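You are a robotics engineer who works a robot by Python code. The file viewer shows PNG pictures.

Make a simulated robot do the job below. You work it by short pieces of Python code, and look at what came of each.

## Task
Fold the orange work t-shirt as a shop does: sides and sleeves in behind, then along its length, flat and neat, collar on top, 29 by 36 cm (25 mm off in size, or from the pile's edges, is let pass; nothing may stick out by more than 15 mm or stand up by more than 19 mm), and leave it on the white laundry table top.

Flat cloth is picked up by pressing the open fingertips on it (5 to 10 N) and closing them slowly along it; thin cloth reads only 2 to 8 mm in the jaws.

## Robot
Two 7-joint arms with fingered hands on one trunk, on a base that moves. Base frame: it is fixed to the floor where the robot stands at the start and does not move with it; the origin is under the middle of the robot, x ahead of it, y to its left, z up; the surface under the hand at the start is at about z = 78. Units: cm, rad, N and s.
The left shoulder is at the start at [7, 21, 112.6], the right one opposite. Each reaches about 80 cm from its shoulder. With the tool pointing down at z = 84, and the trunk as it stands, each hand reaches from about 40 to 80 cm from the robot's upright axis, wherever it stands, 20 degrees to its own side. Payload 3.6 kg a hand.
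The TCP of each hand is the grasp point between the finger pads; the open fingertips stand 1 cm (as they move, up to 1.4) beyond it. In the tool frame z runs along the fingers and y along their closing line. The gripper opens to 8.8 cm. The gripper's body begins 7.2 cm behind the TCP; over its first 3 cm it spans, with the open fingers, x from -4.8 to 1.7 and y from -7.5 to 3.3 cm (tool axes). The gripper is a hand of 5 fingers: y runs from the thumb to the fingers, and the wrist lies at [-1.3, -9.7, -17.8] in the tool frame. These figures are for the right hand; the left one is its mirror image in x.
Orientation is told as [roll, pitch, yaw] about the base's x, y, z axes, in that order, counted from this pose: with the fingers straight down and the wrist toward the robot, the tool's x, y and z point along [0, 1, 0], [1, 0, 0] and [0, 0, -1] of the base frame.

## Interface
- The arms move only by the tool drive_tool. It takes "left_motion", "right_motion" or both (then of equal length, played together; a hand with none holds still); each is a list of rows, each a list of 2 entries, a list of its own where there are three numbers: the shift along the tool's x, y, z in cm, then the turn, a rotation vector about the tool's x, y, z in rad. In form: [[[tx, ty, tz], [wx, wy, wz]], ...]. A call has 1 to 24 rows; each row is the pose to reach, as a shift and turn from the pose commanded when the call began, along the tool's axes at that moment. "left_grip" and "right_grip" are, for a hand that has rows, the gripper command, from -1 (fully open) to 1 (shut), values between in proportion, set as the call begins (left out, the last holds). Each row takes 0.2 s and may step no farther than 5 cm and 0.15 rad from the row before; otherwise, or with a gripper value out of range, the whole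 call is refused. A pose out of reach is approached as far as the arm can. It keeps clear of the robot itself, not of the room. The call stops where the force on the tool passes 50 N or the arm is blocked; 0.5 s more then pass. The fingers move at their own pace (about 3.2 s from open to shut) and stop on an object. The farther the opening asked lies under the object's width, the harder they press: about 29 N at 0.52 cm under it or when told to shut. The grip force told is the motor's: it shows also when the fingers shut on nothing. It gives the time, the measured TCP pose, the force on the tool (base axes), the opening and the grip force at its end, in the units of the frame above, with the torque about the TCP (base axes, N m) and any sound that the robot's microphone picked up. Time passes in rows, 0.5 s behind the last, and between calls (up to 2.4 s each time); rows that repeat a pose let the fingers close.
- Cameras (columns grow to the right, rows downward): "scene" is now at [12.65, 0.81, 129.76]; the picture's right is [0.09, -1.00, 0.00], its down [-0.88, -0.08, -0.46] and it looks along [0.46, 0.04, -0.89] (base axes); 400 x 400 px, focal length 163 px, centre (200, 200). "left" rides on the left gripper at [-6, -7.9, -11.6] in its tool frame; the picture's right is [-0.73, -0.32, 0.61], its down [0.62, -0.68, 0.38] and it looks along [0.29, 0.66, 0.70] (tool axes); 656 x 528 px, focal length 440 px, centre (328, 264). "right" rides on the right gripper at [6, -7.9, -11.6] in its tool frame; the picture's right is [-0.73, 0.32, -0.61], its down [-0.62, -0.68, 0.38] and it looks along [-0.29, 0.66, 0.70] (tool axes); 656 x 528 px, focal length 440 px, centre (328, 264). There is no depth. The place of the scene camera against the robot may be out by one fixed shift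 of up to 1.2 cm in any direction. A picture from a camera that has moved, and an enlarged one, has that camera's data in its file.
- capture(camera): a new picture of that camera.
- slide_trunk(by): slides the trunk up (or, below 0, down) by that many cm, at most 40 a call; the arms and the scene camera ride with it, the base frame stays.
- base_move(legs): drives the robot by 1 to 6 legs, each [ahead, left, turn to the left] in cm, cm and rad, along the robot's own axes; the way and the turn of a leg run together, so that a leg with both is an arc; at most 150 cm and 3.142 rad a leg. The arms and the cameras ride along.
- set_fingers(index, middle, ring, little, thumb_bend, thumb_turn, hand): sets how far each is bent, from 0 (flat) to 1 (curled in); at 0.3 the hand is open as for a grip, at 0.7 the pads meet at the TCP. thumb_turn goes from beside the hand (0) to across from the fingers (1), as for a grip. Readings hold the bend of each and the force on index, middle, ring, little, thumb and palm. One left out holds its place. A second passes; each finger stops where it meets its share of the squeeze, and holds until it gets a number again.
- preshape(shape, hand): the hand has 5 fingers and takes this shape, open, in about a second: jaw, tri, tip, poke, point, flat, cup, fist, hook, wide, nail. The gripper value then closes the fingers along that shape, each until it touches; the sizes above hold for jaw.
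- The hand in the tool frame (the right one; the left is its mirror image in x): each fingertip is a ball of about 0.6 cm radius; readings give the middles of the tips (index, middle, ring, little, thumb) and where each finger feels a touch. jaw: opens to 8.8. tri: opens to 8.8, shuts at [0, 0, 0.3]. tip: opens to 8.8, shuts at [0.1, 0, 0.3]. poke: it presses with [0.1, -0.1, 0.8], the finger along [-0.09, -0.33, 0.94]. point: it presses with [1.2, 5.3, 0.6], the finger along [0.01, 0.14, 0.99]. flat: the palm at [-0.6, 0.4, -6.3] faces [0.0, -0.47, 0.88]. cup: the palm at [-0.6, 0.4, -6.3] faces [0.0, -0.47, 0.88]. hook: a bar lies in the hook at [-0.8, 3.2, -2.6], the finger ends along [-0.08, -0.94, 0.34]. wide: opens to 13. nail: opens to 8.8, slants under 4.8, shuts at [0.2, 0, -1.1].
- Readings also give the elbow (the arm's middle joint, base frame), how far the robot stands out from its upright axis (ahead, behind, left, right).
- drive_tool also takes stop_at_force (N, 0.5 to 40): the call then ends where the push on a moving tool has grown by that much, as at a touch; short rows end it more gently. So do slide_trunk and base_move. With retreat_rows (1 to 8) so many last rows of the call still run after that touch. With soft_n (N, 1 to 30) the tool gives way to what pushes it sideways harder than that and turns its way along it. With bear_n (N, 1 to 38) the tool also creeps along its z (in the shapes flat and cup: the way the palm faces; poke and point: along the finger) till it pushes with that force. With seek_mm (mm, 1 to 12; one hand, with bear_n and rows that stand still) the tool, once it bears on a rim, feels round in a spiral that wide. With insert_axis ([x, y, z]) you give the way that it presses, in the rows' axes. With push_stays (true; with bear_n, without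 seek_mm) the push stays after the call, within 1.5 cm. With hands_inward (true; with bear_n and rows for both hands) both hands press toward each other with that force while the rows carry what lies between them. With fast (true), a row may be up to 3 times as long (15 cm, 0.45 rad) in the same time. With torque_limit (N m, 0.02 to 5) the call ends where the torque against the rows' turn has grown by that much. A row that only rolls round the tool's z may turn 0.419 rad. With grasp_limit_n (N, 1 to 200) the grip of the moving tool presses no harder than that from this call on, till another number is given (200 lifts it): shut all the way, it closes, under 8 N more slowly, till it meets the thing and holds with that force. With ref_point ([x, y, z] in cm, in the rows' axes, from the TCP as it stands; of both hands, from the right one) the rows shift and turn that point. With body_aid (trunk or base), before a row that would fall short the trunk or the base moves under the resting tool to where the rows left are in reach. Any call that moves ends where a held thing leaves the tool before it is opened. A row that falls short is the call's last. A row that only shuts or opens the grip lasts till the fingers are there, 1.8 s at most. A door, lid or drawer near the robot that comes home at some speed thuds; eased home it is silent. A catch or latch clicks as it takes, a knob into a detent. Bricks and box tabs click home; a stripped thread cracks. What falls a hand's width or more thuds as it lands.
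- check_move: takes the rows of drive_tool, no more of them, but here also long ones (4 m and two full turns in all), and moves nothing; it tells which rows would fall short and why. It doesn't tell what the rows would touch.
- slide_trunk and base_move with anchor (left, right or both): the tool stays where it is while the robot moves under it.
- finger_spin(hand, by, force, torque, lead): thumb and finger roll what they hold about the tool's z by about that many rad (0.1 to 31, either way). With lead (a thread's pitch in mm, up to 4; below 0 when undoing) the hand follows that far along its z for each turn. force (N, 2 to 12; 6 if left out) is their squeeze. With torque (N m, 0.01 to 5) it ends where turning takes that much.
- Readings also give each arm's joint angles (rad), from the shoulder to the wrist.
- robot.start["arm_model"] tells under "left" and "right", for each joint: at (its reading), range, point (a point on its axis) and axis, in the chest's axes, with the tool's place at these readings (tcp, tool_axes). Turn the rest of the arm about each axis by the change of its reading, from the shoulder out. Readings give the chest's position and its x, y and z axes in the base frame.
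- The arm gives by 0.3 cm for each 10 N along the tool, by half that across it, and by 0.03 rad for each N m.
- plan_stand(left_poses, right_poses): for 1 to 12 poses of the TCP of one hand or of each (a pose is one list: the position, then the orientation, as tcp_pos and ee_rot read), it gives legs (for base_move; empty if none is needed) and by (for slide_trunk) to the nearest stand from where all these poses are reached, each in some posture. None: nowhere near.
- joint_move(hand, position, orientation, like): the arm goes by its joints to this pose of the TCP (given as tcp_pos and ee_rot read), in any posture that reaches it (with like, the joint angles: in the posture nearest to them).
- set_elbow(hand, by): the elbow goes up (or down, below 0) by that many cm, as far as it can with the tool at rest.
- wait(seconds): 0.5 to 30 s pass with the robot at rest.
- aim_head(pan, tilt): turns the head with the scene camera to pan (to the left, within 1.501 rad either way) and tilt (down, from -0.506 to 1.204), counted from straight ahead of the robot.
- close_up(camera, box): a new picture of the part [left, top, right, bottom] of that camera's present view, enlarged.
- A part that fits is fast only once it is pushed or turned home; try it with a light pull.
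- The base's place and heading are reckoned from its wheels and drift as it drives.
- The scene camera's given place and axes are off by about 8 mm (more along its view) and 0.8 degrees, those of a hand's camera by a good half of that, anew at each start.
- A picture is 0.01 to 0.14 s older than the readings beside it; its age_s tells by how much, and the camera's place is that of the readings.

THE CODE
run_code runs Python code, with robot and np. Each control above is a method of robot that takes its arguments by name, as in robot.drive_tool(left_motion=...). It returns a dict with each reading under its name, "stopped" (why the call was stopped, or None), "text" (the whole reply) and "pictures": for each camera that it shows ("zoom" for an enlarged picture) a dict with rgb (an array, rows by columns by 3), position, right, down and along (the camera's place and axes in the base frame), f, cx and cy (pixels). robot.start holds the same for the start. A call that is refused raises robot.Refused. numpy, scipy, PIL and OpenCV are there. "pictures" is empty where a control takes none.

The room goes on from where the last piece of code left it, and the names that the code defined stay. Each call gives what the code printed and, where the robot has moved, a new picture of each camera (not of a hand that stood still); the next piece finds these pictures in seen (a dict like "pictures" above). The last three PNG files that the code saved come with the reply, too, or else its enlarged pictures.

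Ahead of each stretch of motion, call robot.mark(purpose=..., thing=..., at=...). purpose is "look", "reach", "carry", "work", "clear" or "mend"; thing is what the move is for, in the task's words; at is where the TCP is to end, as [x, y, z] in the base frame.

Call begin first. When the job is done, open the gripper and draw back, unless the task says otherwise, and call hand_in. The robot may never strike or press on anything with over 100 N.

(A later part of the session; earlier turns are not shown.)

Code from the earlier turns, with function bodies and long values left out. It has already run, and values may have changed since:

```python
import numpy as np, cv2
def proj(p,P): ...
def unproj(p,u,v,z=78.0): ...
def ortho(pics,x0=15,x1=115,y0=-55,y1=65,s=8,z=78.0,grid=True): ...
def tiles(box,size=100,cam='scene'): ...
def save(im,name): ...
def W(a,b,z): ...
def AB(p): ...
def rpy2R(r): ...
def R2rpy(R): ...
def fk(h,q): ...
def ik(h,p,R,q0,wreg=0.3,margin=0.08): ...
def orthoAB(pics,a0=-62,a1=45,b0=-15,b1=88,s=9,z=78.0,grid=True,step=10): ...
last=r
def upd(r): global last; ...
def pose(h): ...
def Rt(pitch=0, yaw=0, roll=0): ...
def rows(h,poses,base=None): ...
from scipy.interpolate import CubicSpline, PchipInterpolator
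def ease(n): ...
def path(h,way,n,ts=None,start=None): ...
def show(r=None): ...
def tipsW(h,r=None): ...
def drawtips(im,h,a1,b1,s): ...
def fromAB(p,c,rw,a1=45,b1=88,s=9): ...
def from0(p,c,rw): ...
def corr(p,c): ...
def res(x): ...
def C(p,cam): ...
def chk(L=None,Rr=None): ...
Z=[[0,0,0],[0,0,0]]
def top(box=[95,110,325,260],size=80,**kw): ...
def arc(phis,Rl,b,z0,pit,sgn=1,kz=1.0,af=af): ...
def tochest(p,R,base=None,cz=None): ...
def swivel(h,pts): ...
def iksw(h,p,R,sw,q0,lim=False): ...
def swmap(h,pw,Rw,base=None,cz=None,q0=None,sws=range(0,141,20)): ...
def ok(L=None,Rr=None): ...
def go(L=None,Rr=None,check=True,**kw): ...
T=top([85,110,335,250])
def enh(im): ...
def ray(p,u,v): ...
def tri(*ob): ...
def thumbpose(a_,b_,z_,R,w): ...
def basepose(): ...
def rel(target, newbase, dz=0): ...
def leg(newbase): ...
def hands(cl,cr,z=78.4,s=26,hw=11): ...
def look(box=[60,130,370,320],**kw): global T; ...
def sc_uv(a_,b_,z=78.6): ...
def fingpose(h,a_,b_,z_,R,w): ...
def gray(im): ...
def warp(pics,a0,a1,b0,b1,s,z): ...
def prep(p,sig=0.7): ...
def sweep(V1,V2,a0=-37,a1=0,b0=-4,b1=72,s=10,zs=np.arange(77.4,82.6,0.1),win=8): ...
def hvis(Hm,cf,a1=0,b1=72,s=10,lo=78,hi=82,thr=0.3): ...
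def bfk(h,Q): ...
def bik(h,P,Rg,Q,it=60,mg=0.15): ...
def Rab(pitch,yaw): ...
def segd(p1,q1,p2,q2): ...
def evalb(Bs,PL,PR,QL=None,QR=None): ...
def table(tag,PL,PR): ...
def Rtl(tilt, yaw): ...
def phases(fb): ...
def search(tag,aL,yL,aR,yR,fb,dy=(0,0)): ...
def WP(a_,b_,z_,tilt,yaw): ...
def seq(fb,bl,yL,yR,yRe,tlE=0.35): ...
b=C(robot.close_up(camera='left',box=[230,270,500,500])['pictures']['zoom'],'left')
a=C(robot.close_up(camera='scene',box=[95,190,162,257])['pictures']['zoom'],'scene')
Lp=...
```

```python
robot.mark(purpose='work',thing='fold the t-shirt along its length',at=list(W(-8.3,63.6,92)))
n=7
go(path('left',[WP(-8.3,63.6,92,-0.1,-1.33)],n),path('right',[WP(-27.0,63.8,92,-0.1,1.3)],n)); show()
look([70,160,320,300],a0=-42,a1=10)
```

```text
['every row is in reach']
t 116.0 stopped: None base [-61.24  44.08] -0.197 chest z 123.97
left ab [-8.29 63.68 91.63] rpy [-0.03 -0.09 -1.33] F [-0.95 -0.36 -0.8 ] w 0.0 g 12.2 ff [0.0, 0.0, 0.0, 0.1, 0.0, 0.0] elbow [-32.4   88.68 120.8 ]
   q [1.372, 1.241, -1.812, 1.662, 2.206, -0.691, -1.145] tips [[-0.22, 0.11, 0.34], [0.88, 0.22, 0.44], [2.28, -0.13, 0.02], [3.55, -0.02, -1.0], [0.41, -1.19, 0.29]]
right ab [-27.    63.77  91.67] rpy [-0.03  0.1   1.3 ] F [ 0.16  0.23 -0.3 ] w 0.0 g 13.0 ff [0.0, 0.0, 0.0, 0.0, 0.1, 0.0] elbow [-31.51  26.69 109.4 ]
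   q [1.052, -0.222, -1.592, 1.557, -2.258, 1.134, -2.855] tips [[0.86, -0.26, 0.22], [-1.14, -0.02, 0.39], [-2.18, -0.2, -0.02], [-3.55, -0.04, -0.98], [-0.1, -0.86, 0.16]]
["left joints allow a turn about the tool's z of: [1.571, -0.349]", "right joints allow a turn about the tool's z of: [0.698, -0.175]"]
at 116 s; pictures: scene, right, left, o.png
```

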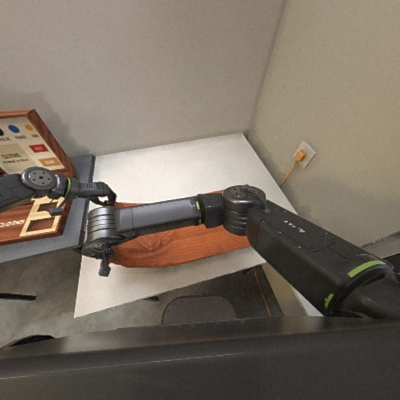

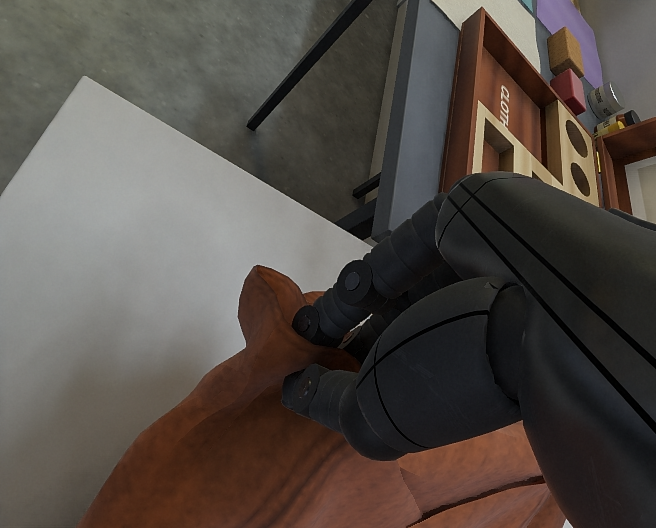

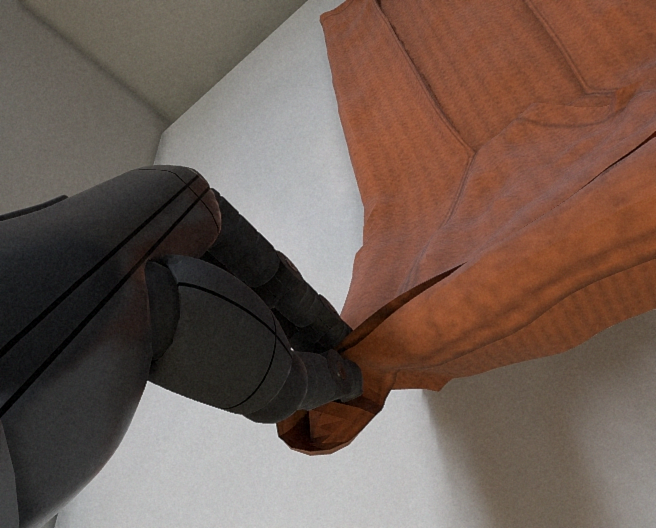

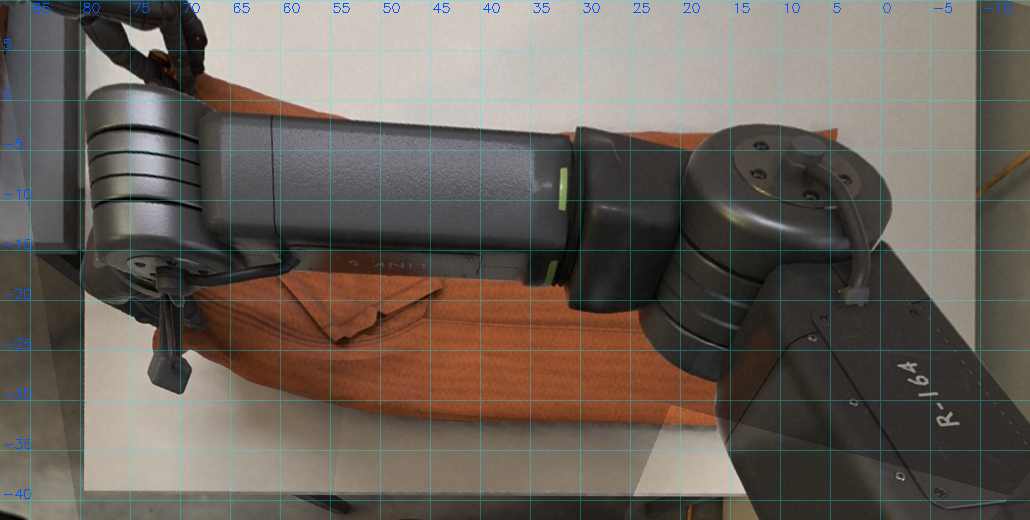

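```python
robot.mark(purpose='work',thing='fold the t-shirt along its length',at=list(W(-8.3,63.6,104)))
n=7
go(path('left',[WP(-8.2,63.6,104,0,-1.33)],n),path('right',[WP(-27.1,63.8,104,0,1.3)],n),grasp_limit_n=9); show()
look([70,160,320,300],a0=-42,a1=10)
p=C(robot.capture(camera='left')['pictures']['left'],'left'); save(orthoAB([p],-42,10,-5,65,s=12,step=5,z=78.7),'h.png')
```

```text
['every row is in reach']
t 118.0 stopped: None base [-61.24  44.08] -0.197 chest z 123.92
left ab [ -8.25  63.64 103.98] rpy [ 0.   -0.   -1.32] F [-1.04 -0.48 -1.1 ] w 0.0 g 8.6 ff [0.1, 0.0, 0.1, 0.0, 0.0, 0.0] elbow [-33.79  89.77 124.5 ]
   q [1.669, 1.311, -1.749, 1.815, 2.012, -0.976, -0.777] tips [[-0.46, 0.28, 0.43], [0.85, 0.28, 0.23], [2.28, -0.13, 0.02], [3.55, -0.02, -1.0], [0.25, -1.07, 0.3]]
right ab [-26.99  63.82 103.99] rpy [0.01 0.   1.31] F [0.02 0.51 0.1 ] w 0.0 g 9.0 ff [0.0, 0.0, 0.1, 0.1, 0.0, 0.0] elbow [-27.84  24.76 120.  ]
   q [1.435, -0.182, -1.538, 1.719, -1.955, 1.049, -2.693] tips [[0.64, -0.12, 0.18], [-1.03, 0.0, 0.39], [-2.18, -0.2, -0.02], [-3.55, -0.04, -0.98], [-0.12, -1.07, 0.24]]
["left joints allow a turn about the tool's z of: [1.047, -2.443]", "right joints allow a turn about the tool's z of: [0.873, -0.175]"]
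at 119 s; pictures: scene, right, left, o.png, h.png
```

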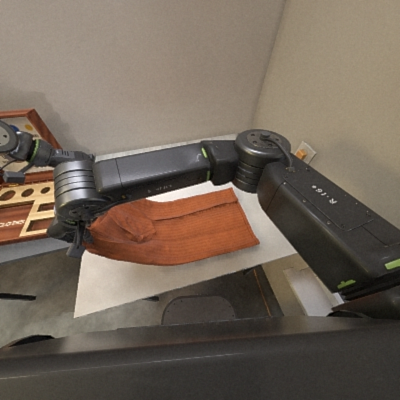

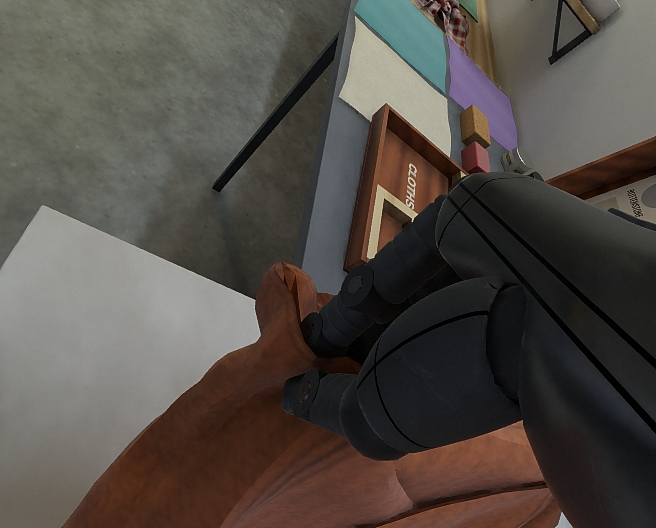

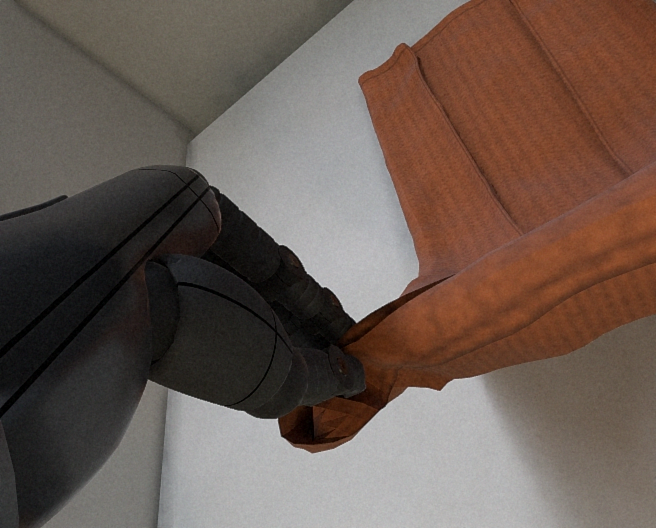

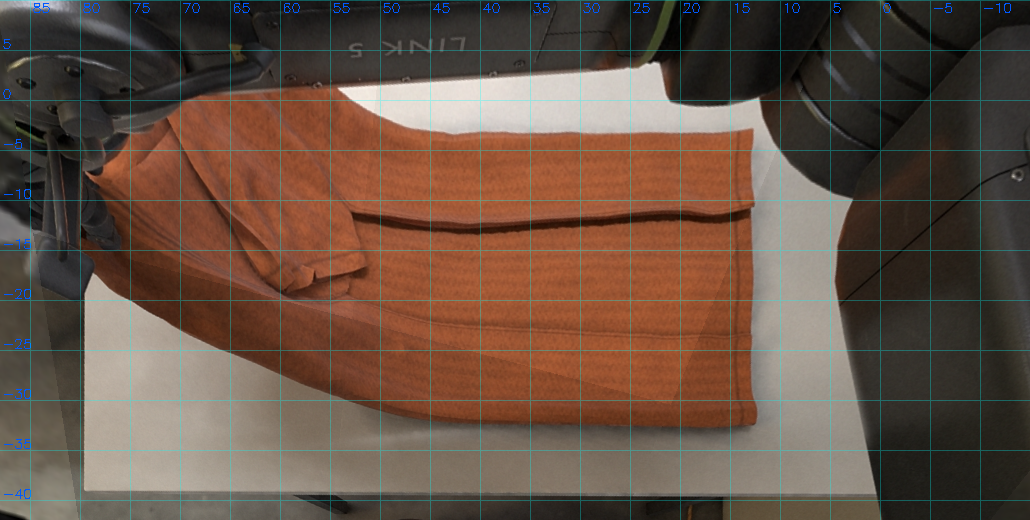

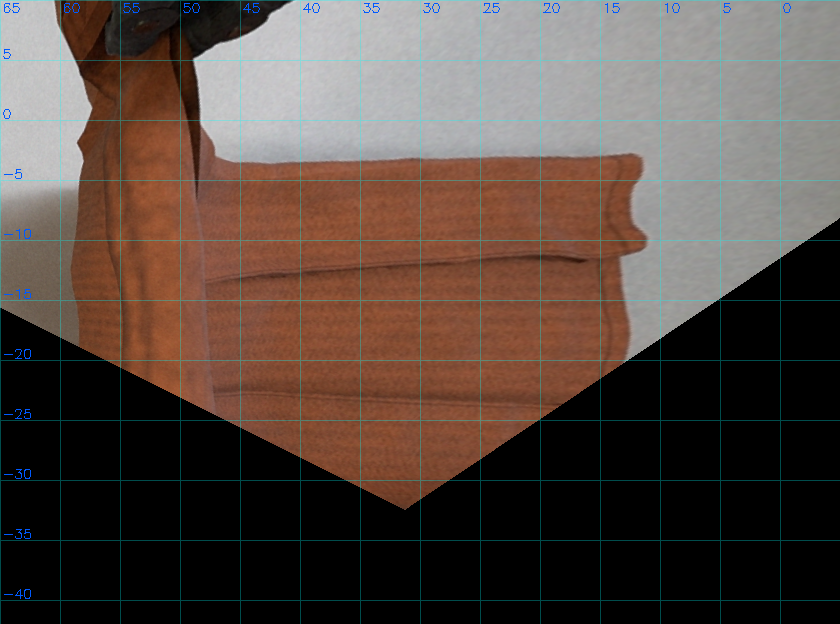

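```python
key=np.array([[63.7,104,0],[56,105.2,0.03],[48,105.5,0.08],[40,102,0.13],[33.5,96.3,0.2],[28.3,90.2,0.26],[24.3,85.2,0.32]])
d=np.r_[0,np.cumsum(np.linalg.norm(np.diff(key[:,:2],axis=0),axis=1))]
st=np.cumsum([3.2,5.2,6.4,7,7,6.6,5.6,4.2,2.3]); st=st/st[-1]
K=CubicSpline(d/d[-1],key)(st)
Lp=[WP(-8.25-0.45*u,k[0],k[1],k[2],-1.32) for k,u in zip(K,st)]
Rp=[WP(-27.05-0.65*u,k[0],k[1],k[2],1.3-0.2*u) for k,u in zip(K,st)]
print(d[-1],K)
tail=lambda a_,yw:[WP(a_,19.5,81.3,0.4,yw)]
print('with the landing:',ok(Lp+tail(-8.7,-1.32),Rp+tail(-27.7,1.05)))
robot.mark(purpose='work',thing='fold the t-shirt along its length',at=list(Lp[-1][0]))
go(Lp,Rp,fast=True); show(); print(last['stands out'])
look([70,160,320,300],a0=-42,a1=10)
```

```text
47.594657056978214 [[ 60.58 104.39   0.01]
 [ 55.37 105.3    0.03]
 [ 48.95 105.63   0.07]
 [ 42.32 103.43   0.11]
 [ 36.58  99.32   0.16]
 [ 31.96  94.6    0.22]
 [ 28.37  90.29   0.26]
 [ 25.75  86.99   0.3 ]
 [ 24.3   85.2    0.32]]
["left hand would fall short: row 10 (row 10: the arm would meet the robot's body; short by 2.6 cm and 0.035 rad; the last pose is in reach with the trunk moved by -30.0 cm; with body_aid the robot looks for a place from which the rows are in reach)"]
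with the landing: False
['every row is in reach']
t 124.4 stopped: None base [-61.25  44.09] -0.197 chest z 123.94
left ab [-8.89 24.32 85.06] rpy [ 0.09  0.31 -1.32] F [-1.63 -0.58 -0.3 ] w 0.0 g 9.2 ff [0.0, 0.1, 0.1, 0.0, 0.1, 0.0] elbow [-22.33  52.55 116.  ]
   q [1.335, -0.084, -1.892, 0.901, 1.515, -0.848, -0.103] tips [[-0.38, 0.2, 0.33], [0.85, 0.28, 0.23], [2.28, -0.13, 0.02], [3.55, -0.02, -1.0], [0.25, -1.07, 0.3]]
right ab [-27.78  24.31  85.21] rpy [ 0.15 -0.29  1.08] F [-0.64  0.81  0.6 ] w 0.0 g 8.9 ff [0.1, 0.1, 0.0, 0.0, 0.0, 0.0] elbow [-42.51  -4.04 122.4 ]
   q [1.614, 0.883, -2.553, 1.946, -2.522, -0.272, -2.573] tips [[0.67, -0.1, 0.23], [-0.99, 0.11, 0.47], [-2.18, -0.2, -0.02], [-3.55, -0.04, -0.98], [-0.21, -0.87, 0.19]]
["left joints allow a turn about the tool's z of: [0.349, -1.222]", "right joints allow a turn about the tool's z of: [0.349, -0.175]"]
[61.0, 27.0, 27.0, 52.0]
at 124 s; pictures: scene, right, left, o.png
```

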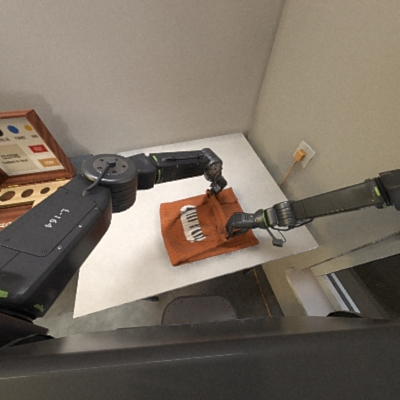

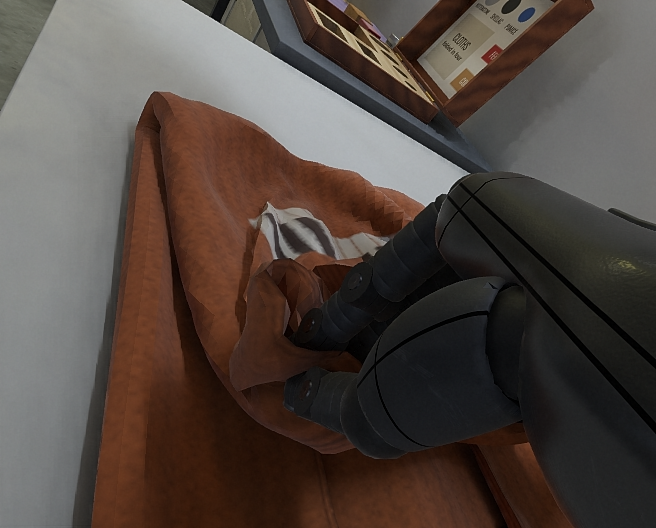

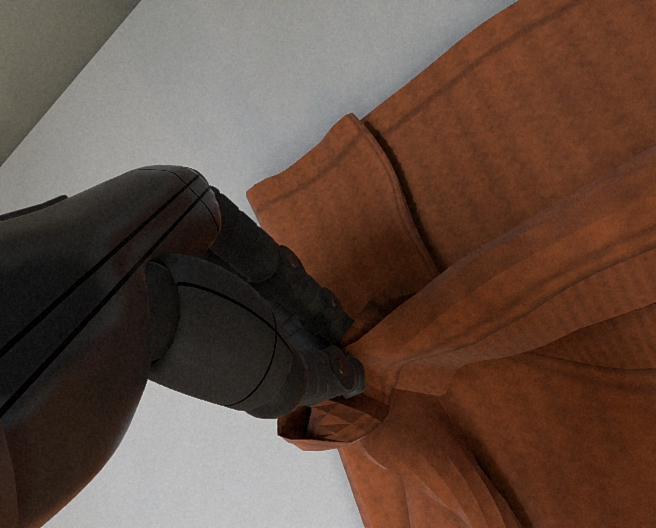

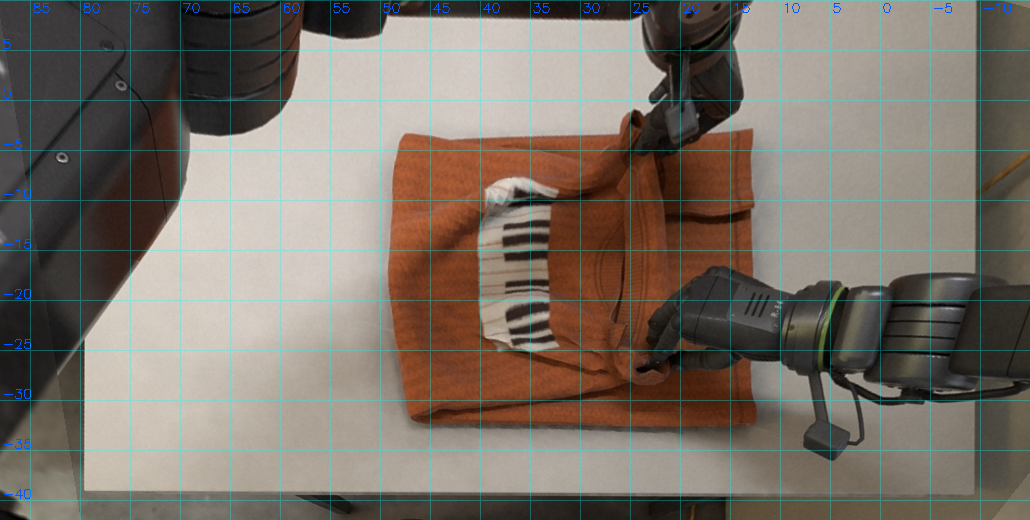

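```python
Ts=[C(p,'scene') for p in tiles([155,175,265,275],67)]
a=C(robot.close_up(camera='scene',box=[152,170,262,280])['pictures']['zoom'],'scene')
a1_=C(robot.close_up(camera='scene',box=[155,175,222,242])['pictures']['zoom'],'scene')
a2_=C(robot.close_up(camera='scene',box=[163,208,230,275])['pictures']['zoom'],'scene')
save(cv2.resize(np.hstack([enh(a1_['rgb']),enh(a2_['rgb'])]),None,fx=1.8,fy=1.8,interpolation=cv2.INTER_CUBIC),'z.png')
b=C(robot.close_up(camera='right',box=[90,70,470,400])['pictures']['zoom'],'right')
c=C(robot.close_up(camera='left',box=[270,250,656,528])['pictures']['zoom'],'left')
save(np.hstack([enh(b['rgb']),enh(c['rgb'])]),'h.png')
```

```text
at 125 s; pictures: z.png, h.png
```

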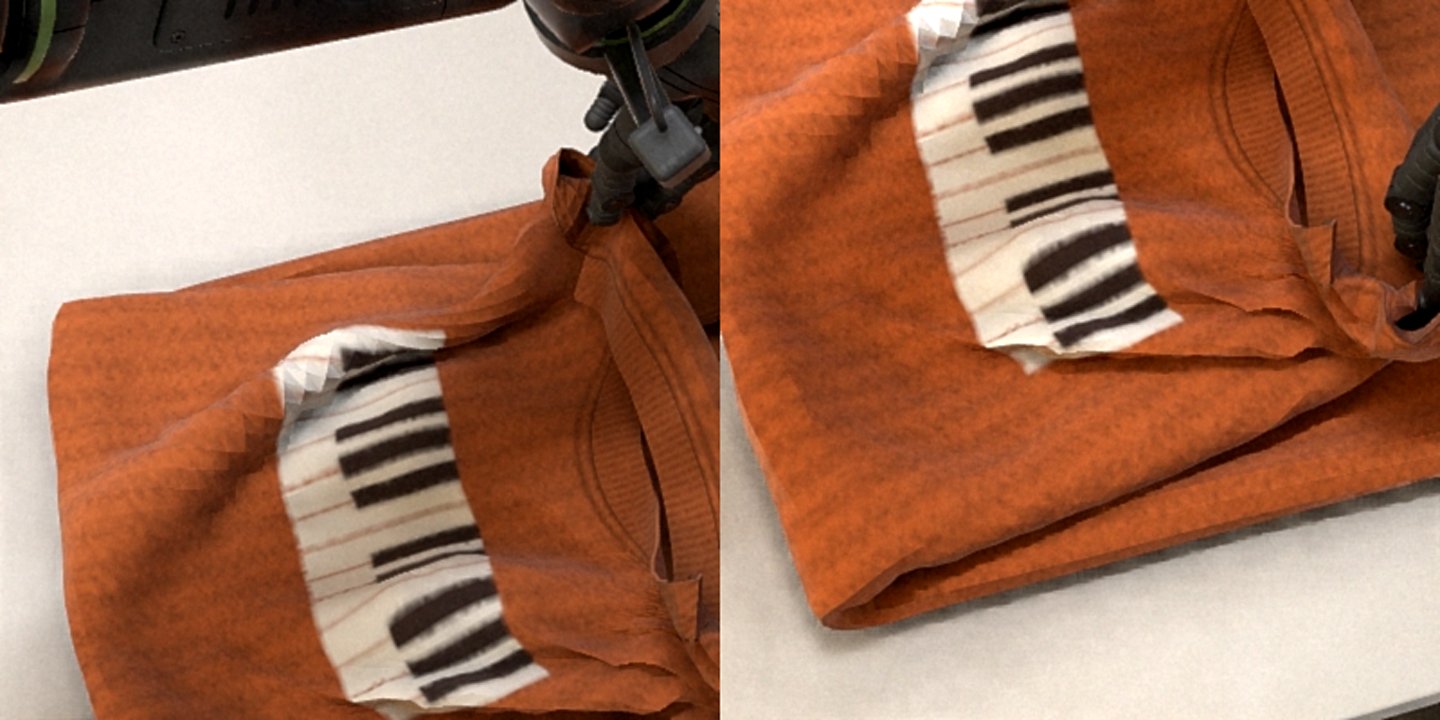

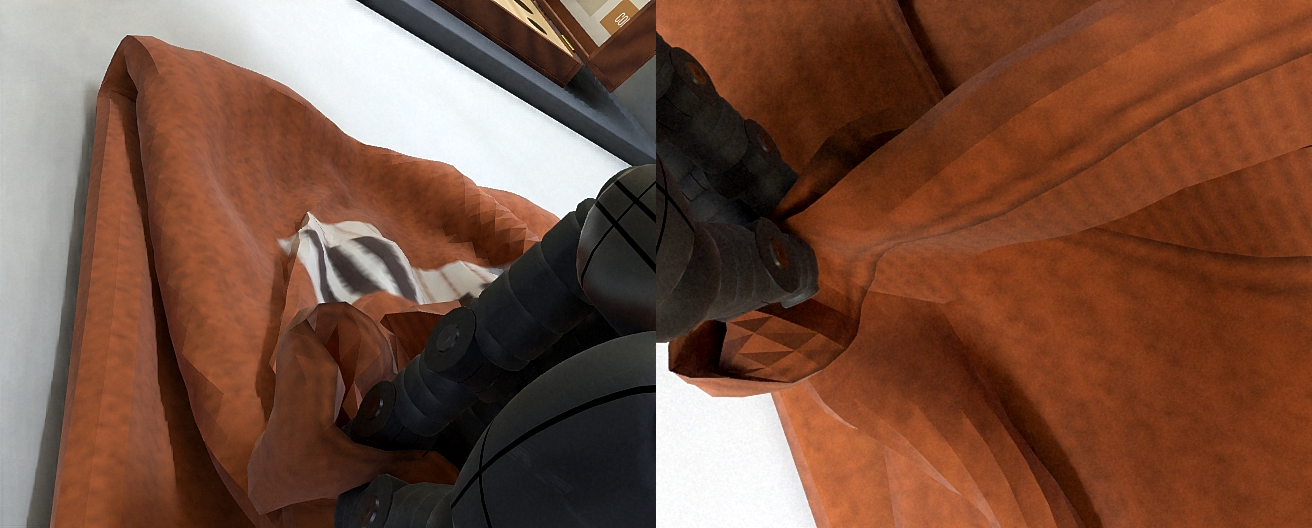

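```python
for nb in [None,(-60.5,43,-0.3),(-60,42,-0.36)]:
    for tl,yl in [(0.35,-1.32),(0.25,-1.2)]:
        L=[WP(-8.6,21.5,83,tl,yl),WP(-8.4,19.3,81.3,tl,yl),WP(-8.4,11,81,-0.15,yl)]
        R_=[WP(-27.9,21.5,83,0.38,1.1),WP(-28.1,19.3,81.3,0.45,1.1),WP(-28.1,10,81,-0.1,1.1)]
        if nb: L=[rel(p,nb) for p in L]; R_=[rel(p,nb) for p in R_]
        print(nb,tl,yl); ok(L,R_)
```

```text
None 0.35 -1.32
['left hand would fall short: row 2, 3 (row 2: joint 2 at its end (1 is at the shoulder); short by 2.4 cm and 0.0 rad; the last pose is in reach with the trunk moved by -10.0 cm; with body_aid the robot looks for a place from which the rows are in reach)', 'right hand would fall short: row 3 (row 3: joint 3, 5 at its end (1 is at the shoulder); short by 5.9 cm and 0.349 rad; another posture of the arm reaches the last pose; with body_aid the robot looks for a place from which the rows are in reach)']
None 0.25 -1.2
["left hand would fall short: row 3 (row 3: the arm would meet the robot's body; short by 8.4 cm and 0.384 rad; the last pose is in reach with the trunk moved by -10.0 cm; with body_aid the robot looks for a place from which the rows are in reach)", 'right hand would fall short: row 3 (row 3: joint 3, 5 at its end (1 is at the shoulder); short by 5.9 cm and 0.349 rad; another posture of the arm reaches the last pose; with body_aid the robot looks for a place from which the rows are in reach)']
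(-60.5, 43, -0.3) 0.35 -1.32
['right hand would fall short: row 3 (row 3: joint 3, 5 at its end (1 is at the shoulder); short by 5.3 cm and 0.314 rad; another posture of the arm reaches the last pose; with body_aid the robot looks for a place from which the rows are in reach)']
(-60.5, 43, -0.3) 0.25 -1.2
['right hand would fall short: row 3 (row 3: joint 3, 5 at its end (1 is at the shoulder); short by 5.3 cm and 0.314 rad; another posture of the arm reaches the last pose; with body_aid the robot looks for a place from which the rows are in reach)']
(-60, 42, -0.36) 0.35 -1.32
['right hand would fall short: row 3 (row 3: joint 3, 5 at its end (1 is at the shoulder); short by 4.8 cm and 0.279 rad; another posture of the arm reaches the last pose; with body_aid the robot looks for a place from which the rows are in reach)']
(-60, 42, -0.36) 0.25 -1.2
['right hand would fall short: row 3 (row 3: joint 3, 5 at its end (1 is at the shoulder); short by 4.8 cm and 0.279 rad; another posture of the arm reaches the last pose; with body_aid the robot looks for a place from which the rows are in reach)']
at 125 s; pictures: scene
```

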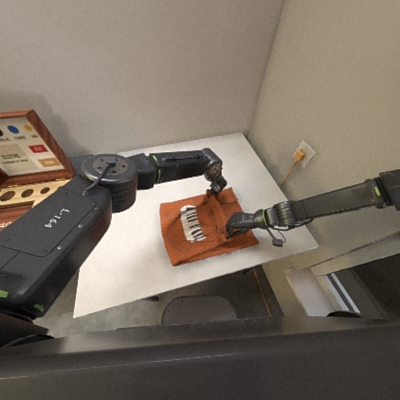

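```python
robot.mark(purpose='work',thing='fold the t-shirt along its length',at=list(W(-8.4,20.3,81.8)))
r=upd(robot.base_move(legs=[leg((-60.5,43,-0.3))],anchor='both'))
n=5
go(path('left',[WP(-8.5,21.8,83.4,0.36,-1.35),WP(-8.3,20.2,81.8,0.42,-1.38)],n),path('right',[WP(-28.0,21.8,83.4,0.4,1.12),WP(-28.2,20.2,81.8,0.5,1.15)],n)); show()
def look(box=[130,150,310,300],**kw):
    global T
    T=top(box,67); k=dict(a0=-42,a1=6,b0=2,b1=58,s=17,z=79.3,step=5); k.update(kw); save(orthoAB(T,**k),'o.png')
look()
```

```text
['every row is in reach']
t 128.0 stopped: None base [-60.38  43.14] -0.303 chest z 123.95
left ab [-8.3  20.17 81.75] rpy [ 0.09  0.41 -1.36] F [-3.12 -0.11 -0.5 ] w 0.0 g 8.9 ff [0.1, 0.0, 0.0, 0.0, 0.0, 0.1] elbow [-23.13  45.21 113.4 ]
   q [1.236, -0.173, -1.855, 0.607, 1.539, -0.925, -0.26] tips [[-0.38, 0.2, 0.33], [0.85, 0.28, 0.23], [2.28, -0.13, 0.02], [3.55, -0.02, -1.0], [0.25, -1.07, 0.3]]
right ab [-28.1   20.18  81.84] rpy [ 0.22 -0.45  1.1 ] F [0.39 1.89 1.5 ] w 0.0 g 8.7 ff [0.1, 0.1, 0.0, 0.0, 0.1, 0.0] elbow [-43.09  -4.23 118.7 ]
   q [1.452, 0.723, -2.552, 1.613, -2.59, -0.689, -2.531] tips [[0.67, -0.1, 0.23], [-0.99, 0.11, 0.47], [-2.18, -0.2, -0.02], [-3.55, -0.04, -0.98], [-0.24, -1.01, 0.22]]
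["left joints allow a turn about the tool's z of: [0.0, -1.047]", "right joints allow a turn about the tool's z of: [0.698, -0.349]"]
at 128 s; pictures: scene, right, left, o.png
```

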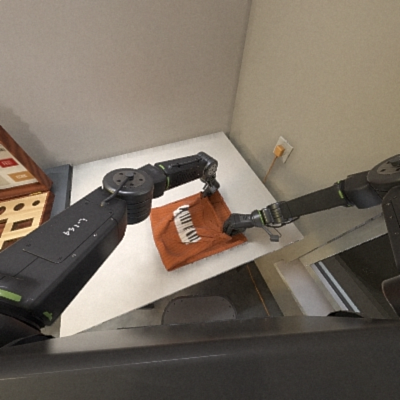

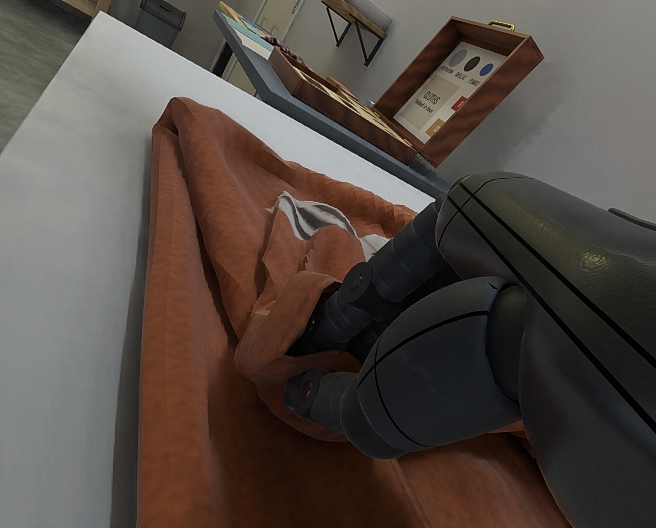

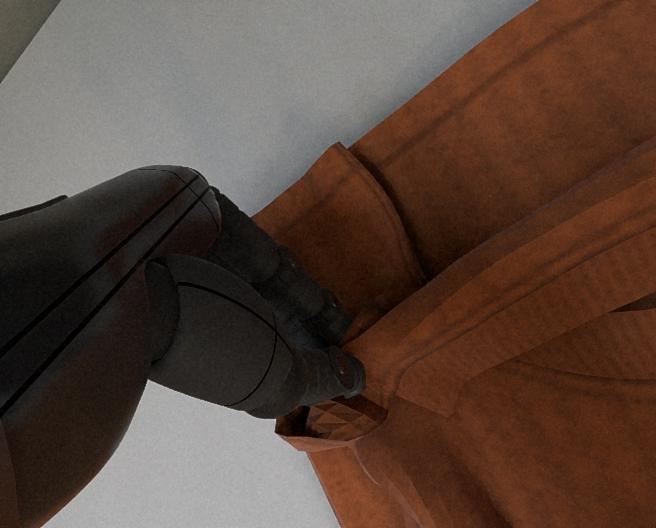

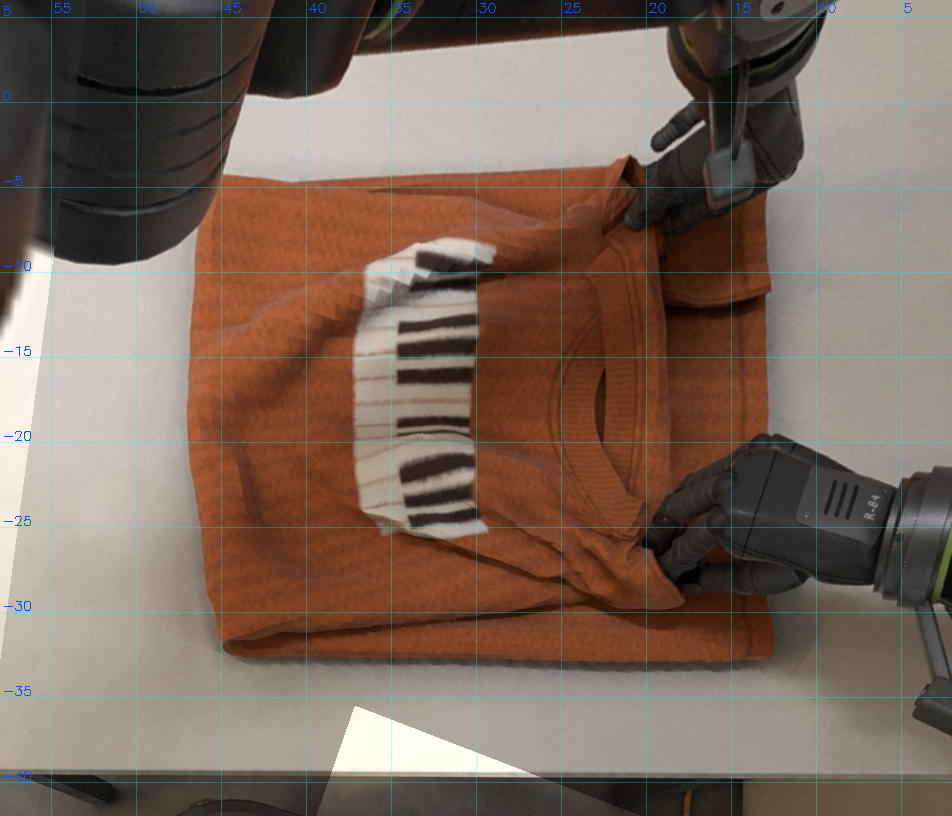

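```python
robot.mark(purpose='clear',thing='let go of the shoulders of the t-shirt',at=list(W(-8.2,19.3,84.5)))
n=10
Lp=path('left',[WP(-8.1,20.0,81.5,0.35,-1.38),WP(-8.0,19.2,81.7,0.2,-1.35),WP(-8.1,19.6,84.5,0.05,-1.3)],n,ts=[0,0.2,0.62,1])
Rp=path('right',[WP(-28.3,20.2,81.6,0.42,1.12),WP(-28.6,19.5,81.8,0.28,1.05),WP(-28.6,19.9,84.5,0.15,0.95)],n,ts=[0,0.2,0.62,1])
go(Lp,Rp,left_grip=0.1,right_grip=0.1); show(); look()
```

```text
['every row is in reach']
t 130.6 stopped: None base [-60.38  43.14] -0.303 chest z 123.96
left ab [-8.08 19.64 84.57] rpy [ 0.01  0.05 -1.3 ] F [-0.21  0.07 -0.6 ] w 3.85 g 0.0 ff [0.1, 0.0, 0.0, 0.0, 0.0, 0.0] elbow [-19.73  54.6  111.8 ]
   q [1.169, 0.159, -1.625, 1.101, 1.239, -0.695, 0.01] tips [[-0.49, 2.53, 0.5], [0.92, 2.54, 0.32], [2.28, 2.64, -0.04], [3.62, 2.72, -0.99], [0.01, -2.65, 0.22]]
right ab [-28.72  19.9   84.5 ] rpy [ 0.09 -0.12  0.94] F [-1.69  0.43  0.5 ] w 3.93 g 0.1 ff [0.0, 0.0, 0.1, 0.0, 0.0, 0.0] elbow [-45.6   -6.17 122.9 ]
   q [1.632, 0.84, -2.515, 2.009, -2.505, -0.01, -2.532] tips [[0.58, 2.64, 0.46], [-0.97, 2.6, 0.32], [-2.31, 2.6, 0.07], [-3.59, 2.8, -1.04], [0.01, -2.69, 0.16]]
["left joints allow a turn about the tool's z of: [0.698, -1.745]", "right joints allow a turn about the tool's z of: [0.873, 0.0]"]
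at 131 s; pictures: scene, right, left, o.png
```

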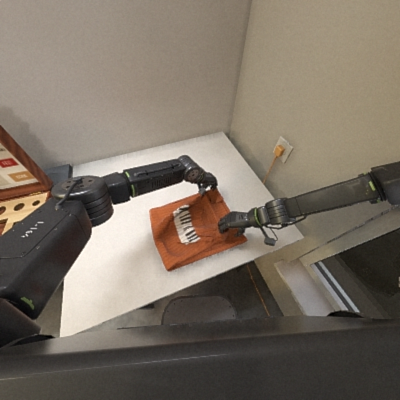

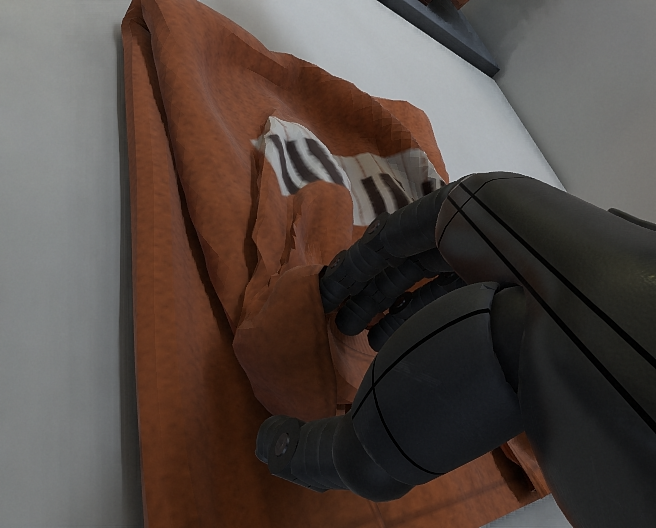

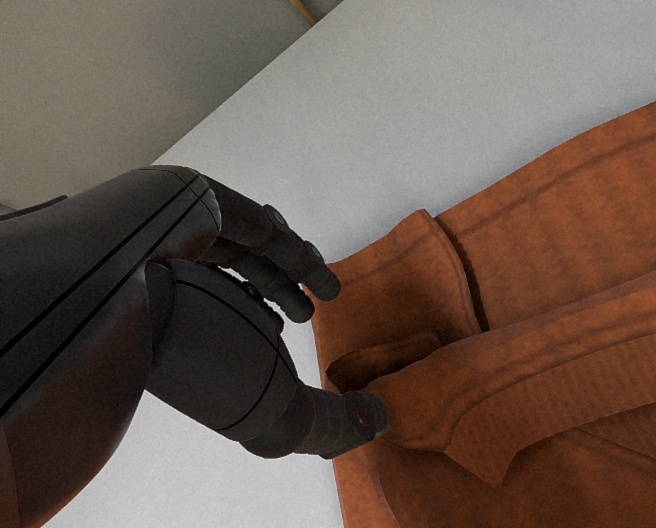

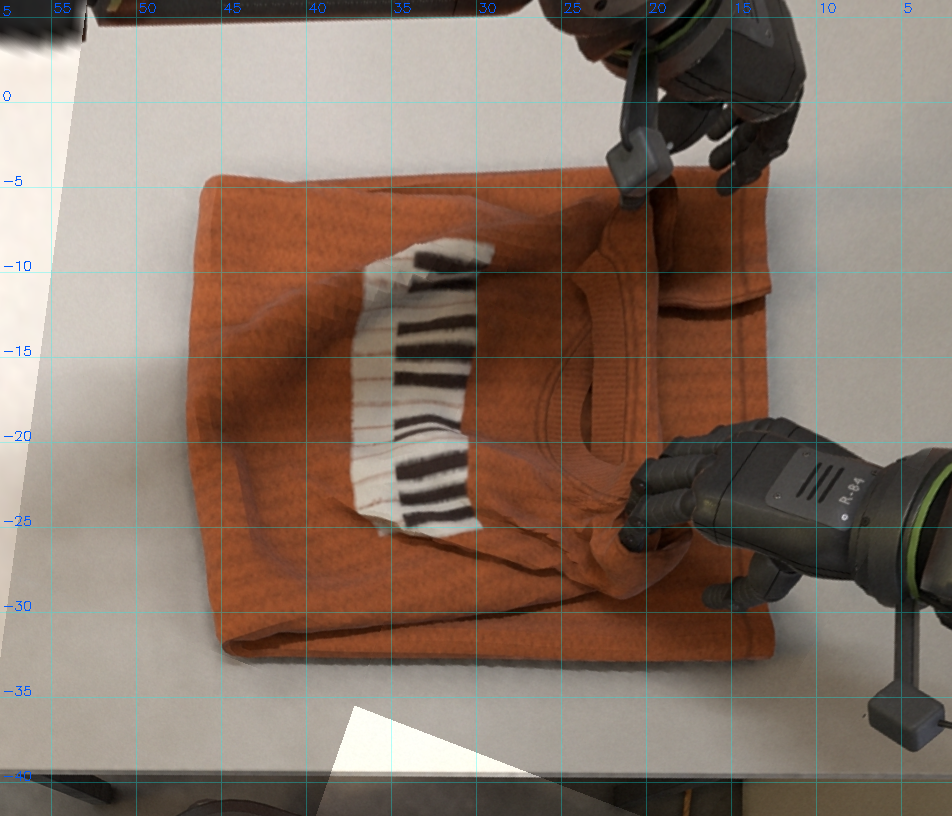

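```python
def prep(p,sig=0.7):
    q=dict(p); im=p['rgb'].astype(np.float32); q['g']=np.log(cv2.GaussianBlur(gray(p['rgb']),(0,0),sig)+5)
    ib=cv2.GaussianBlur(im,(0,0),1.2)
    q['m']=((ib[...,0]>1.45*ib[...,1])&(ib[...,0]>45)).astype(np.uint8); return q
Ts=[C(p,'scene') for p in tiles([148,180,252,275],67)]
S6={h:C(robot.capture(camera=h)['pictures'][h],h) for h in ('left','right','scene')}
zs=np.arange(77.8,85.5,0.12)
H1,c1=sweep(Ts,[S6['left']],b0=8,b1=52,zs=zs,win=6); H2,c2=sweep(Ts,[S6['right']],b0=8,b1=52,zs=zs,win=6)
save(cv2.resize(np.hstack([hvis(H1,c1,b1=52,hi=84),hvis(H2,c2,b1=52,hi=84)]),None,fx=1.6,fy=1.6),'hm.png')
a=C(robot.close_up(camera='scene',box=[185,175,252,242])['pictures']['zoom'],'scene')
b=C(robot.close_up(camera='right',box=[190,190,440,440])['pictures']['zoom'],'right')
save(np.hstack([cv2.resize(enh(a['rgb']),(800,800),interpolation=cv2.INTER_CUBIC),cv2.resize(enh(b['rgb']),(994,800),interpolation=cv2.INTER_CUBIC)]),'z.png')
print([AB(t) for t in tipsW('left')],[AB(t) for t in tipsW('right')])
```

```text
[array([-7.87, 17.1 , 83.94]), array([-6.51, 17.46, 84.14]), array([-5.17, 17.71, 84.51]), array([-3.86, 17.95, 85.47]), array([-8.79, 22.2 , 84.48])] [array([-27.66,  22.43,  84.41]), array([-26.42,  21.48,  84.41]), array([-25.33,  20.67,  84.54]), array([-24.17,  19.93,  85.54]), array([-30.3 ,  17.77,  84.02])]
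at 131 s; pictures: hm.png, z.png
```

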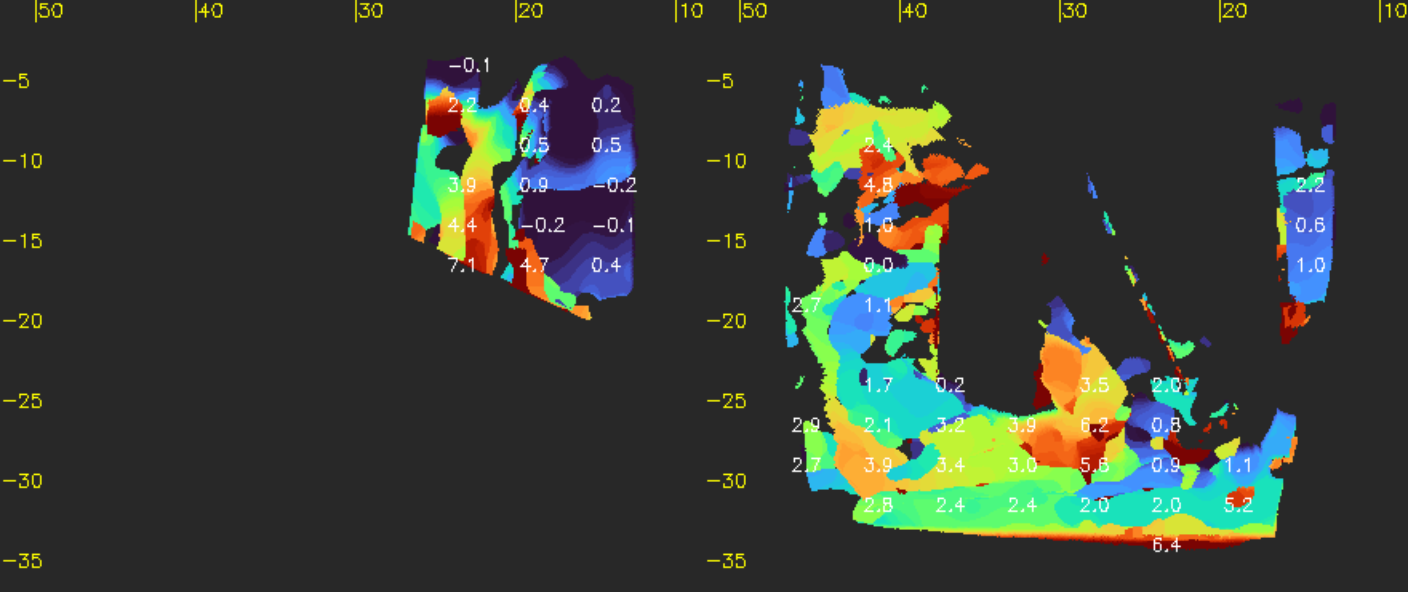

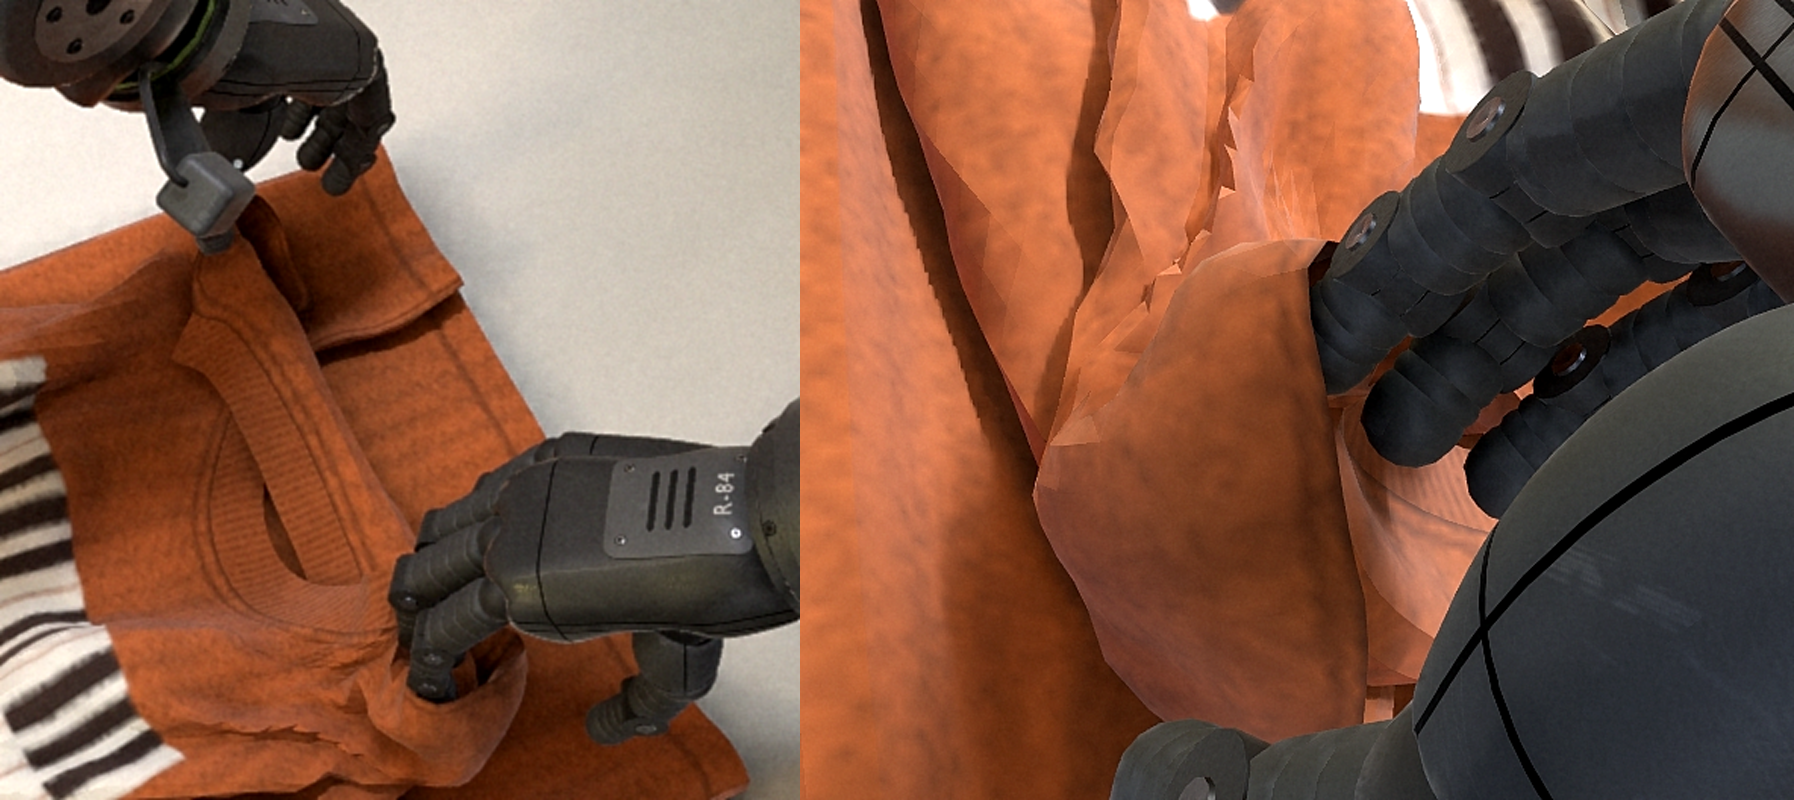

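```python
w=7.4; g=1-w/4.4
RL=Rt(-0.22,-1.25)
Lp=path('left',[thumbpose(-11.3,26.3,84.0,Rt(-0.12,-1.27),6.3),thumbpose(-12.3,27.0,81.5,RL,w)],8,ts=[0,0.6,1])
Lp+=path('left',[thumbpose(-11.5,23.3,81.7,RL,w),thumbpose(-10.6,19.8,82.7,RL,w),thumbpose(-9.8,16.3,82.2,RL,w),thumbpose(-9.4,14,81.6,RL,w)],14,start=Lp[-1])
def idxpose(a_,b_,z_,R,w): return (W(a_,b_,z_)-R@np.array([0.5,w/2+0.6,0.35]),R)
Rp=path('right',[idxpose(-27.4,22.6,84.0,Rt(0.0,0.85),6.3),idxpose(-27.4,22.6,83.6,Rt(0.1,0.8),w)],8,ts=[0,0.6,1])
RR=Rt(0.1,0.7)
Rp+=path('right',[idxpose(-28.8,19.8,83.4,RR,w),idxpose(-30.2,16.8,82.9,RR,w),idxpose(-31,14.5,82.8,RR,w)],14,start=Rp[-1])
robot.mark(purpose='work',thing='stroke the collar and shoulders flat',at=list(Lp[-1][0]))
go(Lp,Rp,left_grip=g,right_grip=g); show(); print(last['stands out']); look()
```

```text
['every row is in reach']
t 136.1 stopped: None base [-60.38  43.14] -0.303 chest z 123.96
left ab [-8.11  9.93 82.64] rpy [ 0.   -0.22 -1.25] F [-0.07  0.39 -0.1 ] w 7.59 g 0.0 ff [0.0, 0.0, 0.0, 0.0, 0.0, 0.0] elbow [-24.23  46.96 109.3 ]
   q [1.065, -0.124, -1.595, 0.67, 1.384, -0.349, -0.218] tips [[-0.48, 4.3, 0.41], [1.03, 4.24, 0.38], [2.31, 4.34, -0.01], [3.51, 4.21, -1.34], [-0.05, -4.39, 0.3]]
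right ab [-33.89  11.37  83.54] rpy [0.01 0.1  0.7 ] F [-1.36  0.28  0.6 ] w 7.5 g 0.0 ff [0.0, 0.0, 0.0, 0.0, 0.0, 0.0] elbow [-55.61  -9.36 121.6 ]
   q [1.552, 1.187, -2.389, 2.143, -2.328, 0.367, -2.819] tips [[0.5, 4.3, 0.38], [-0.91, 4.28, 0.34], [-2.22, 4.38, 0.02], [-3.6, 4.19, -1.31], [0.0, -4.37, 0.3]]
["left joints allow a turn about the tool's z of: [0.0, 0.0]", "right joints allow a turn about the tool's z of: [0.524, 0.0]"]
[66.0, 27.0, 27.0, 56.0]
at 136 s; pictures: scene, right, left, o.png
```

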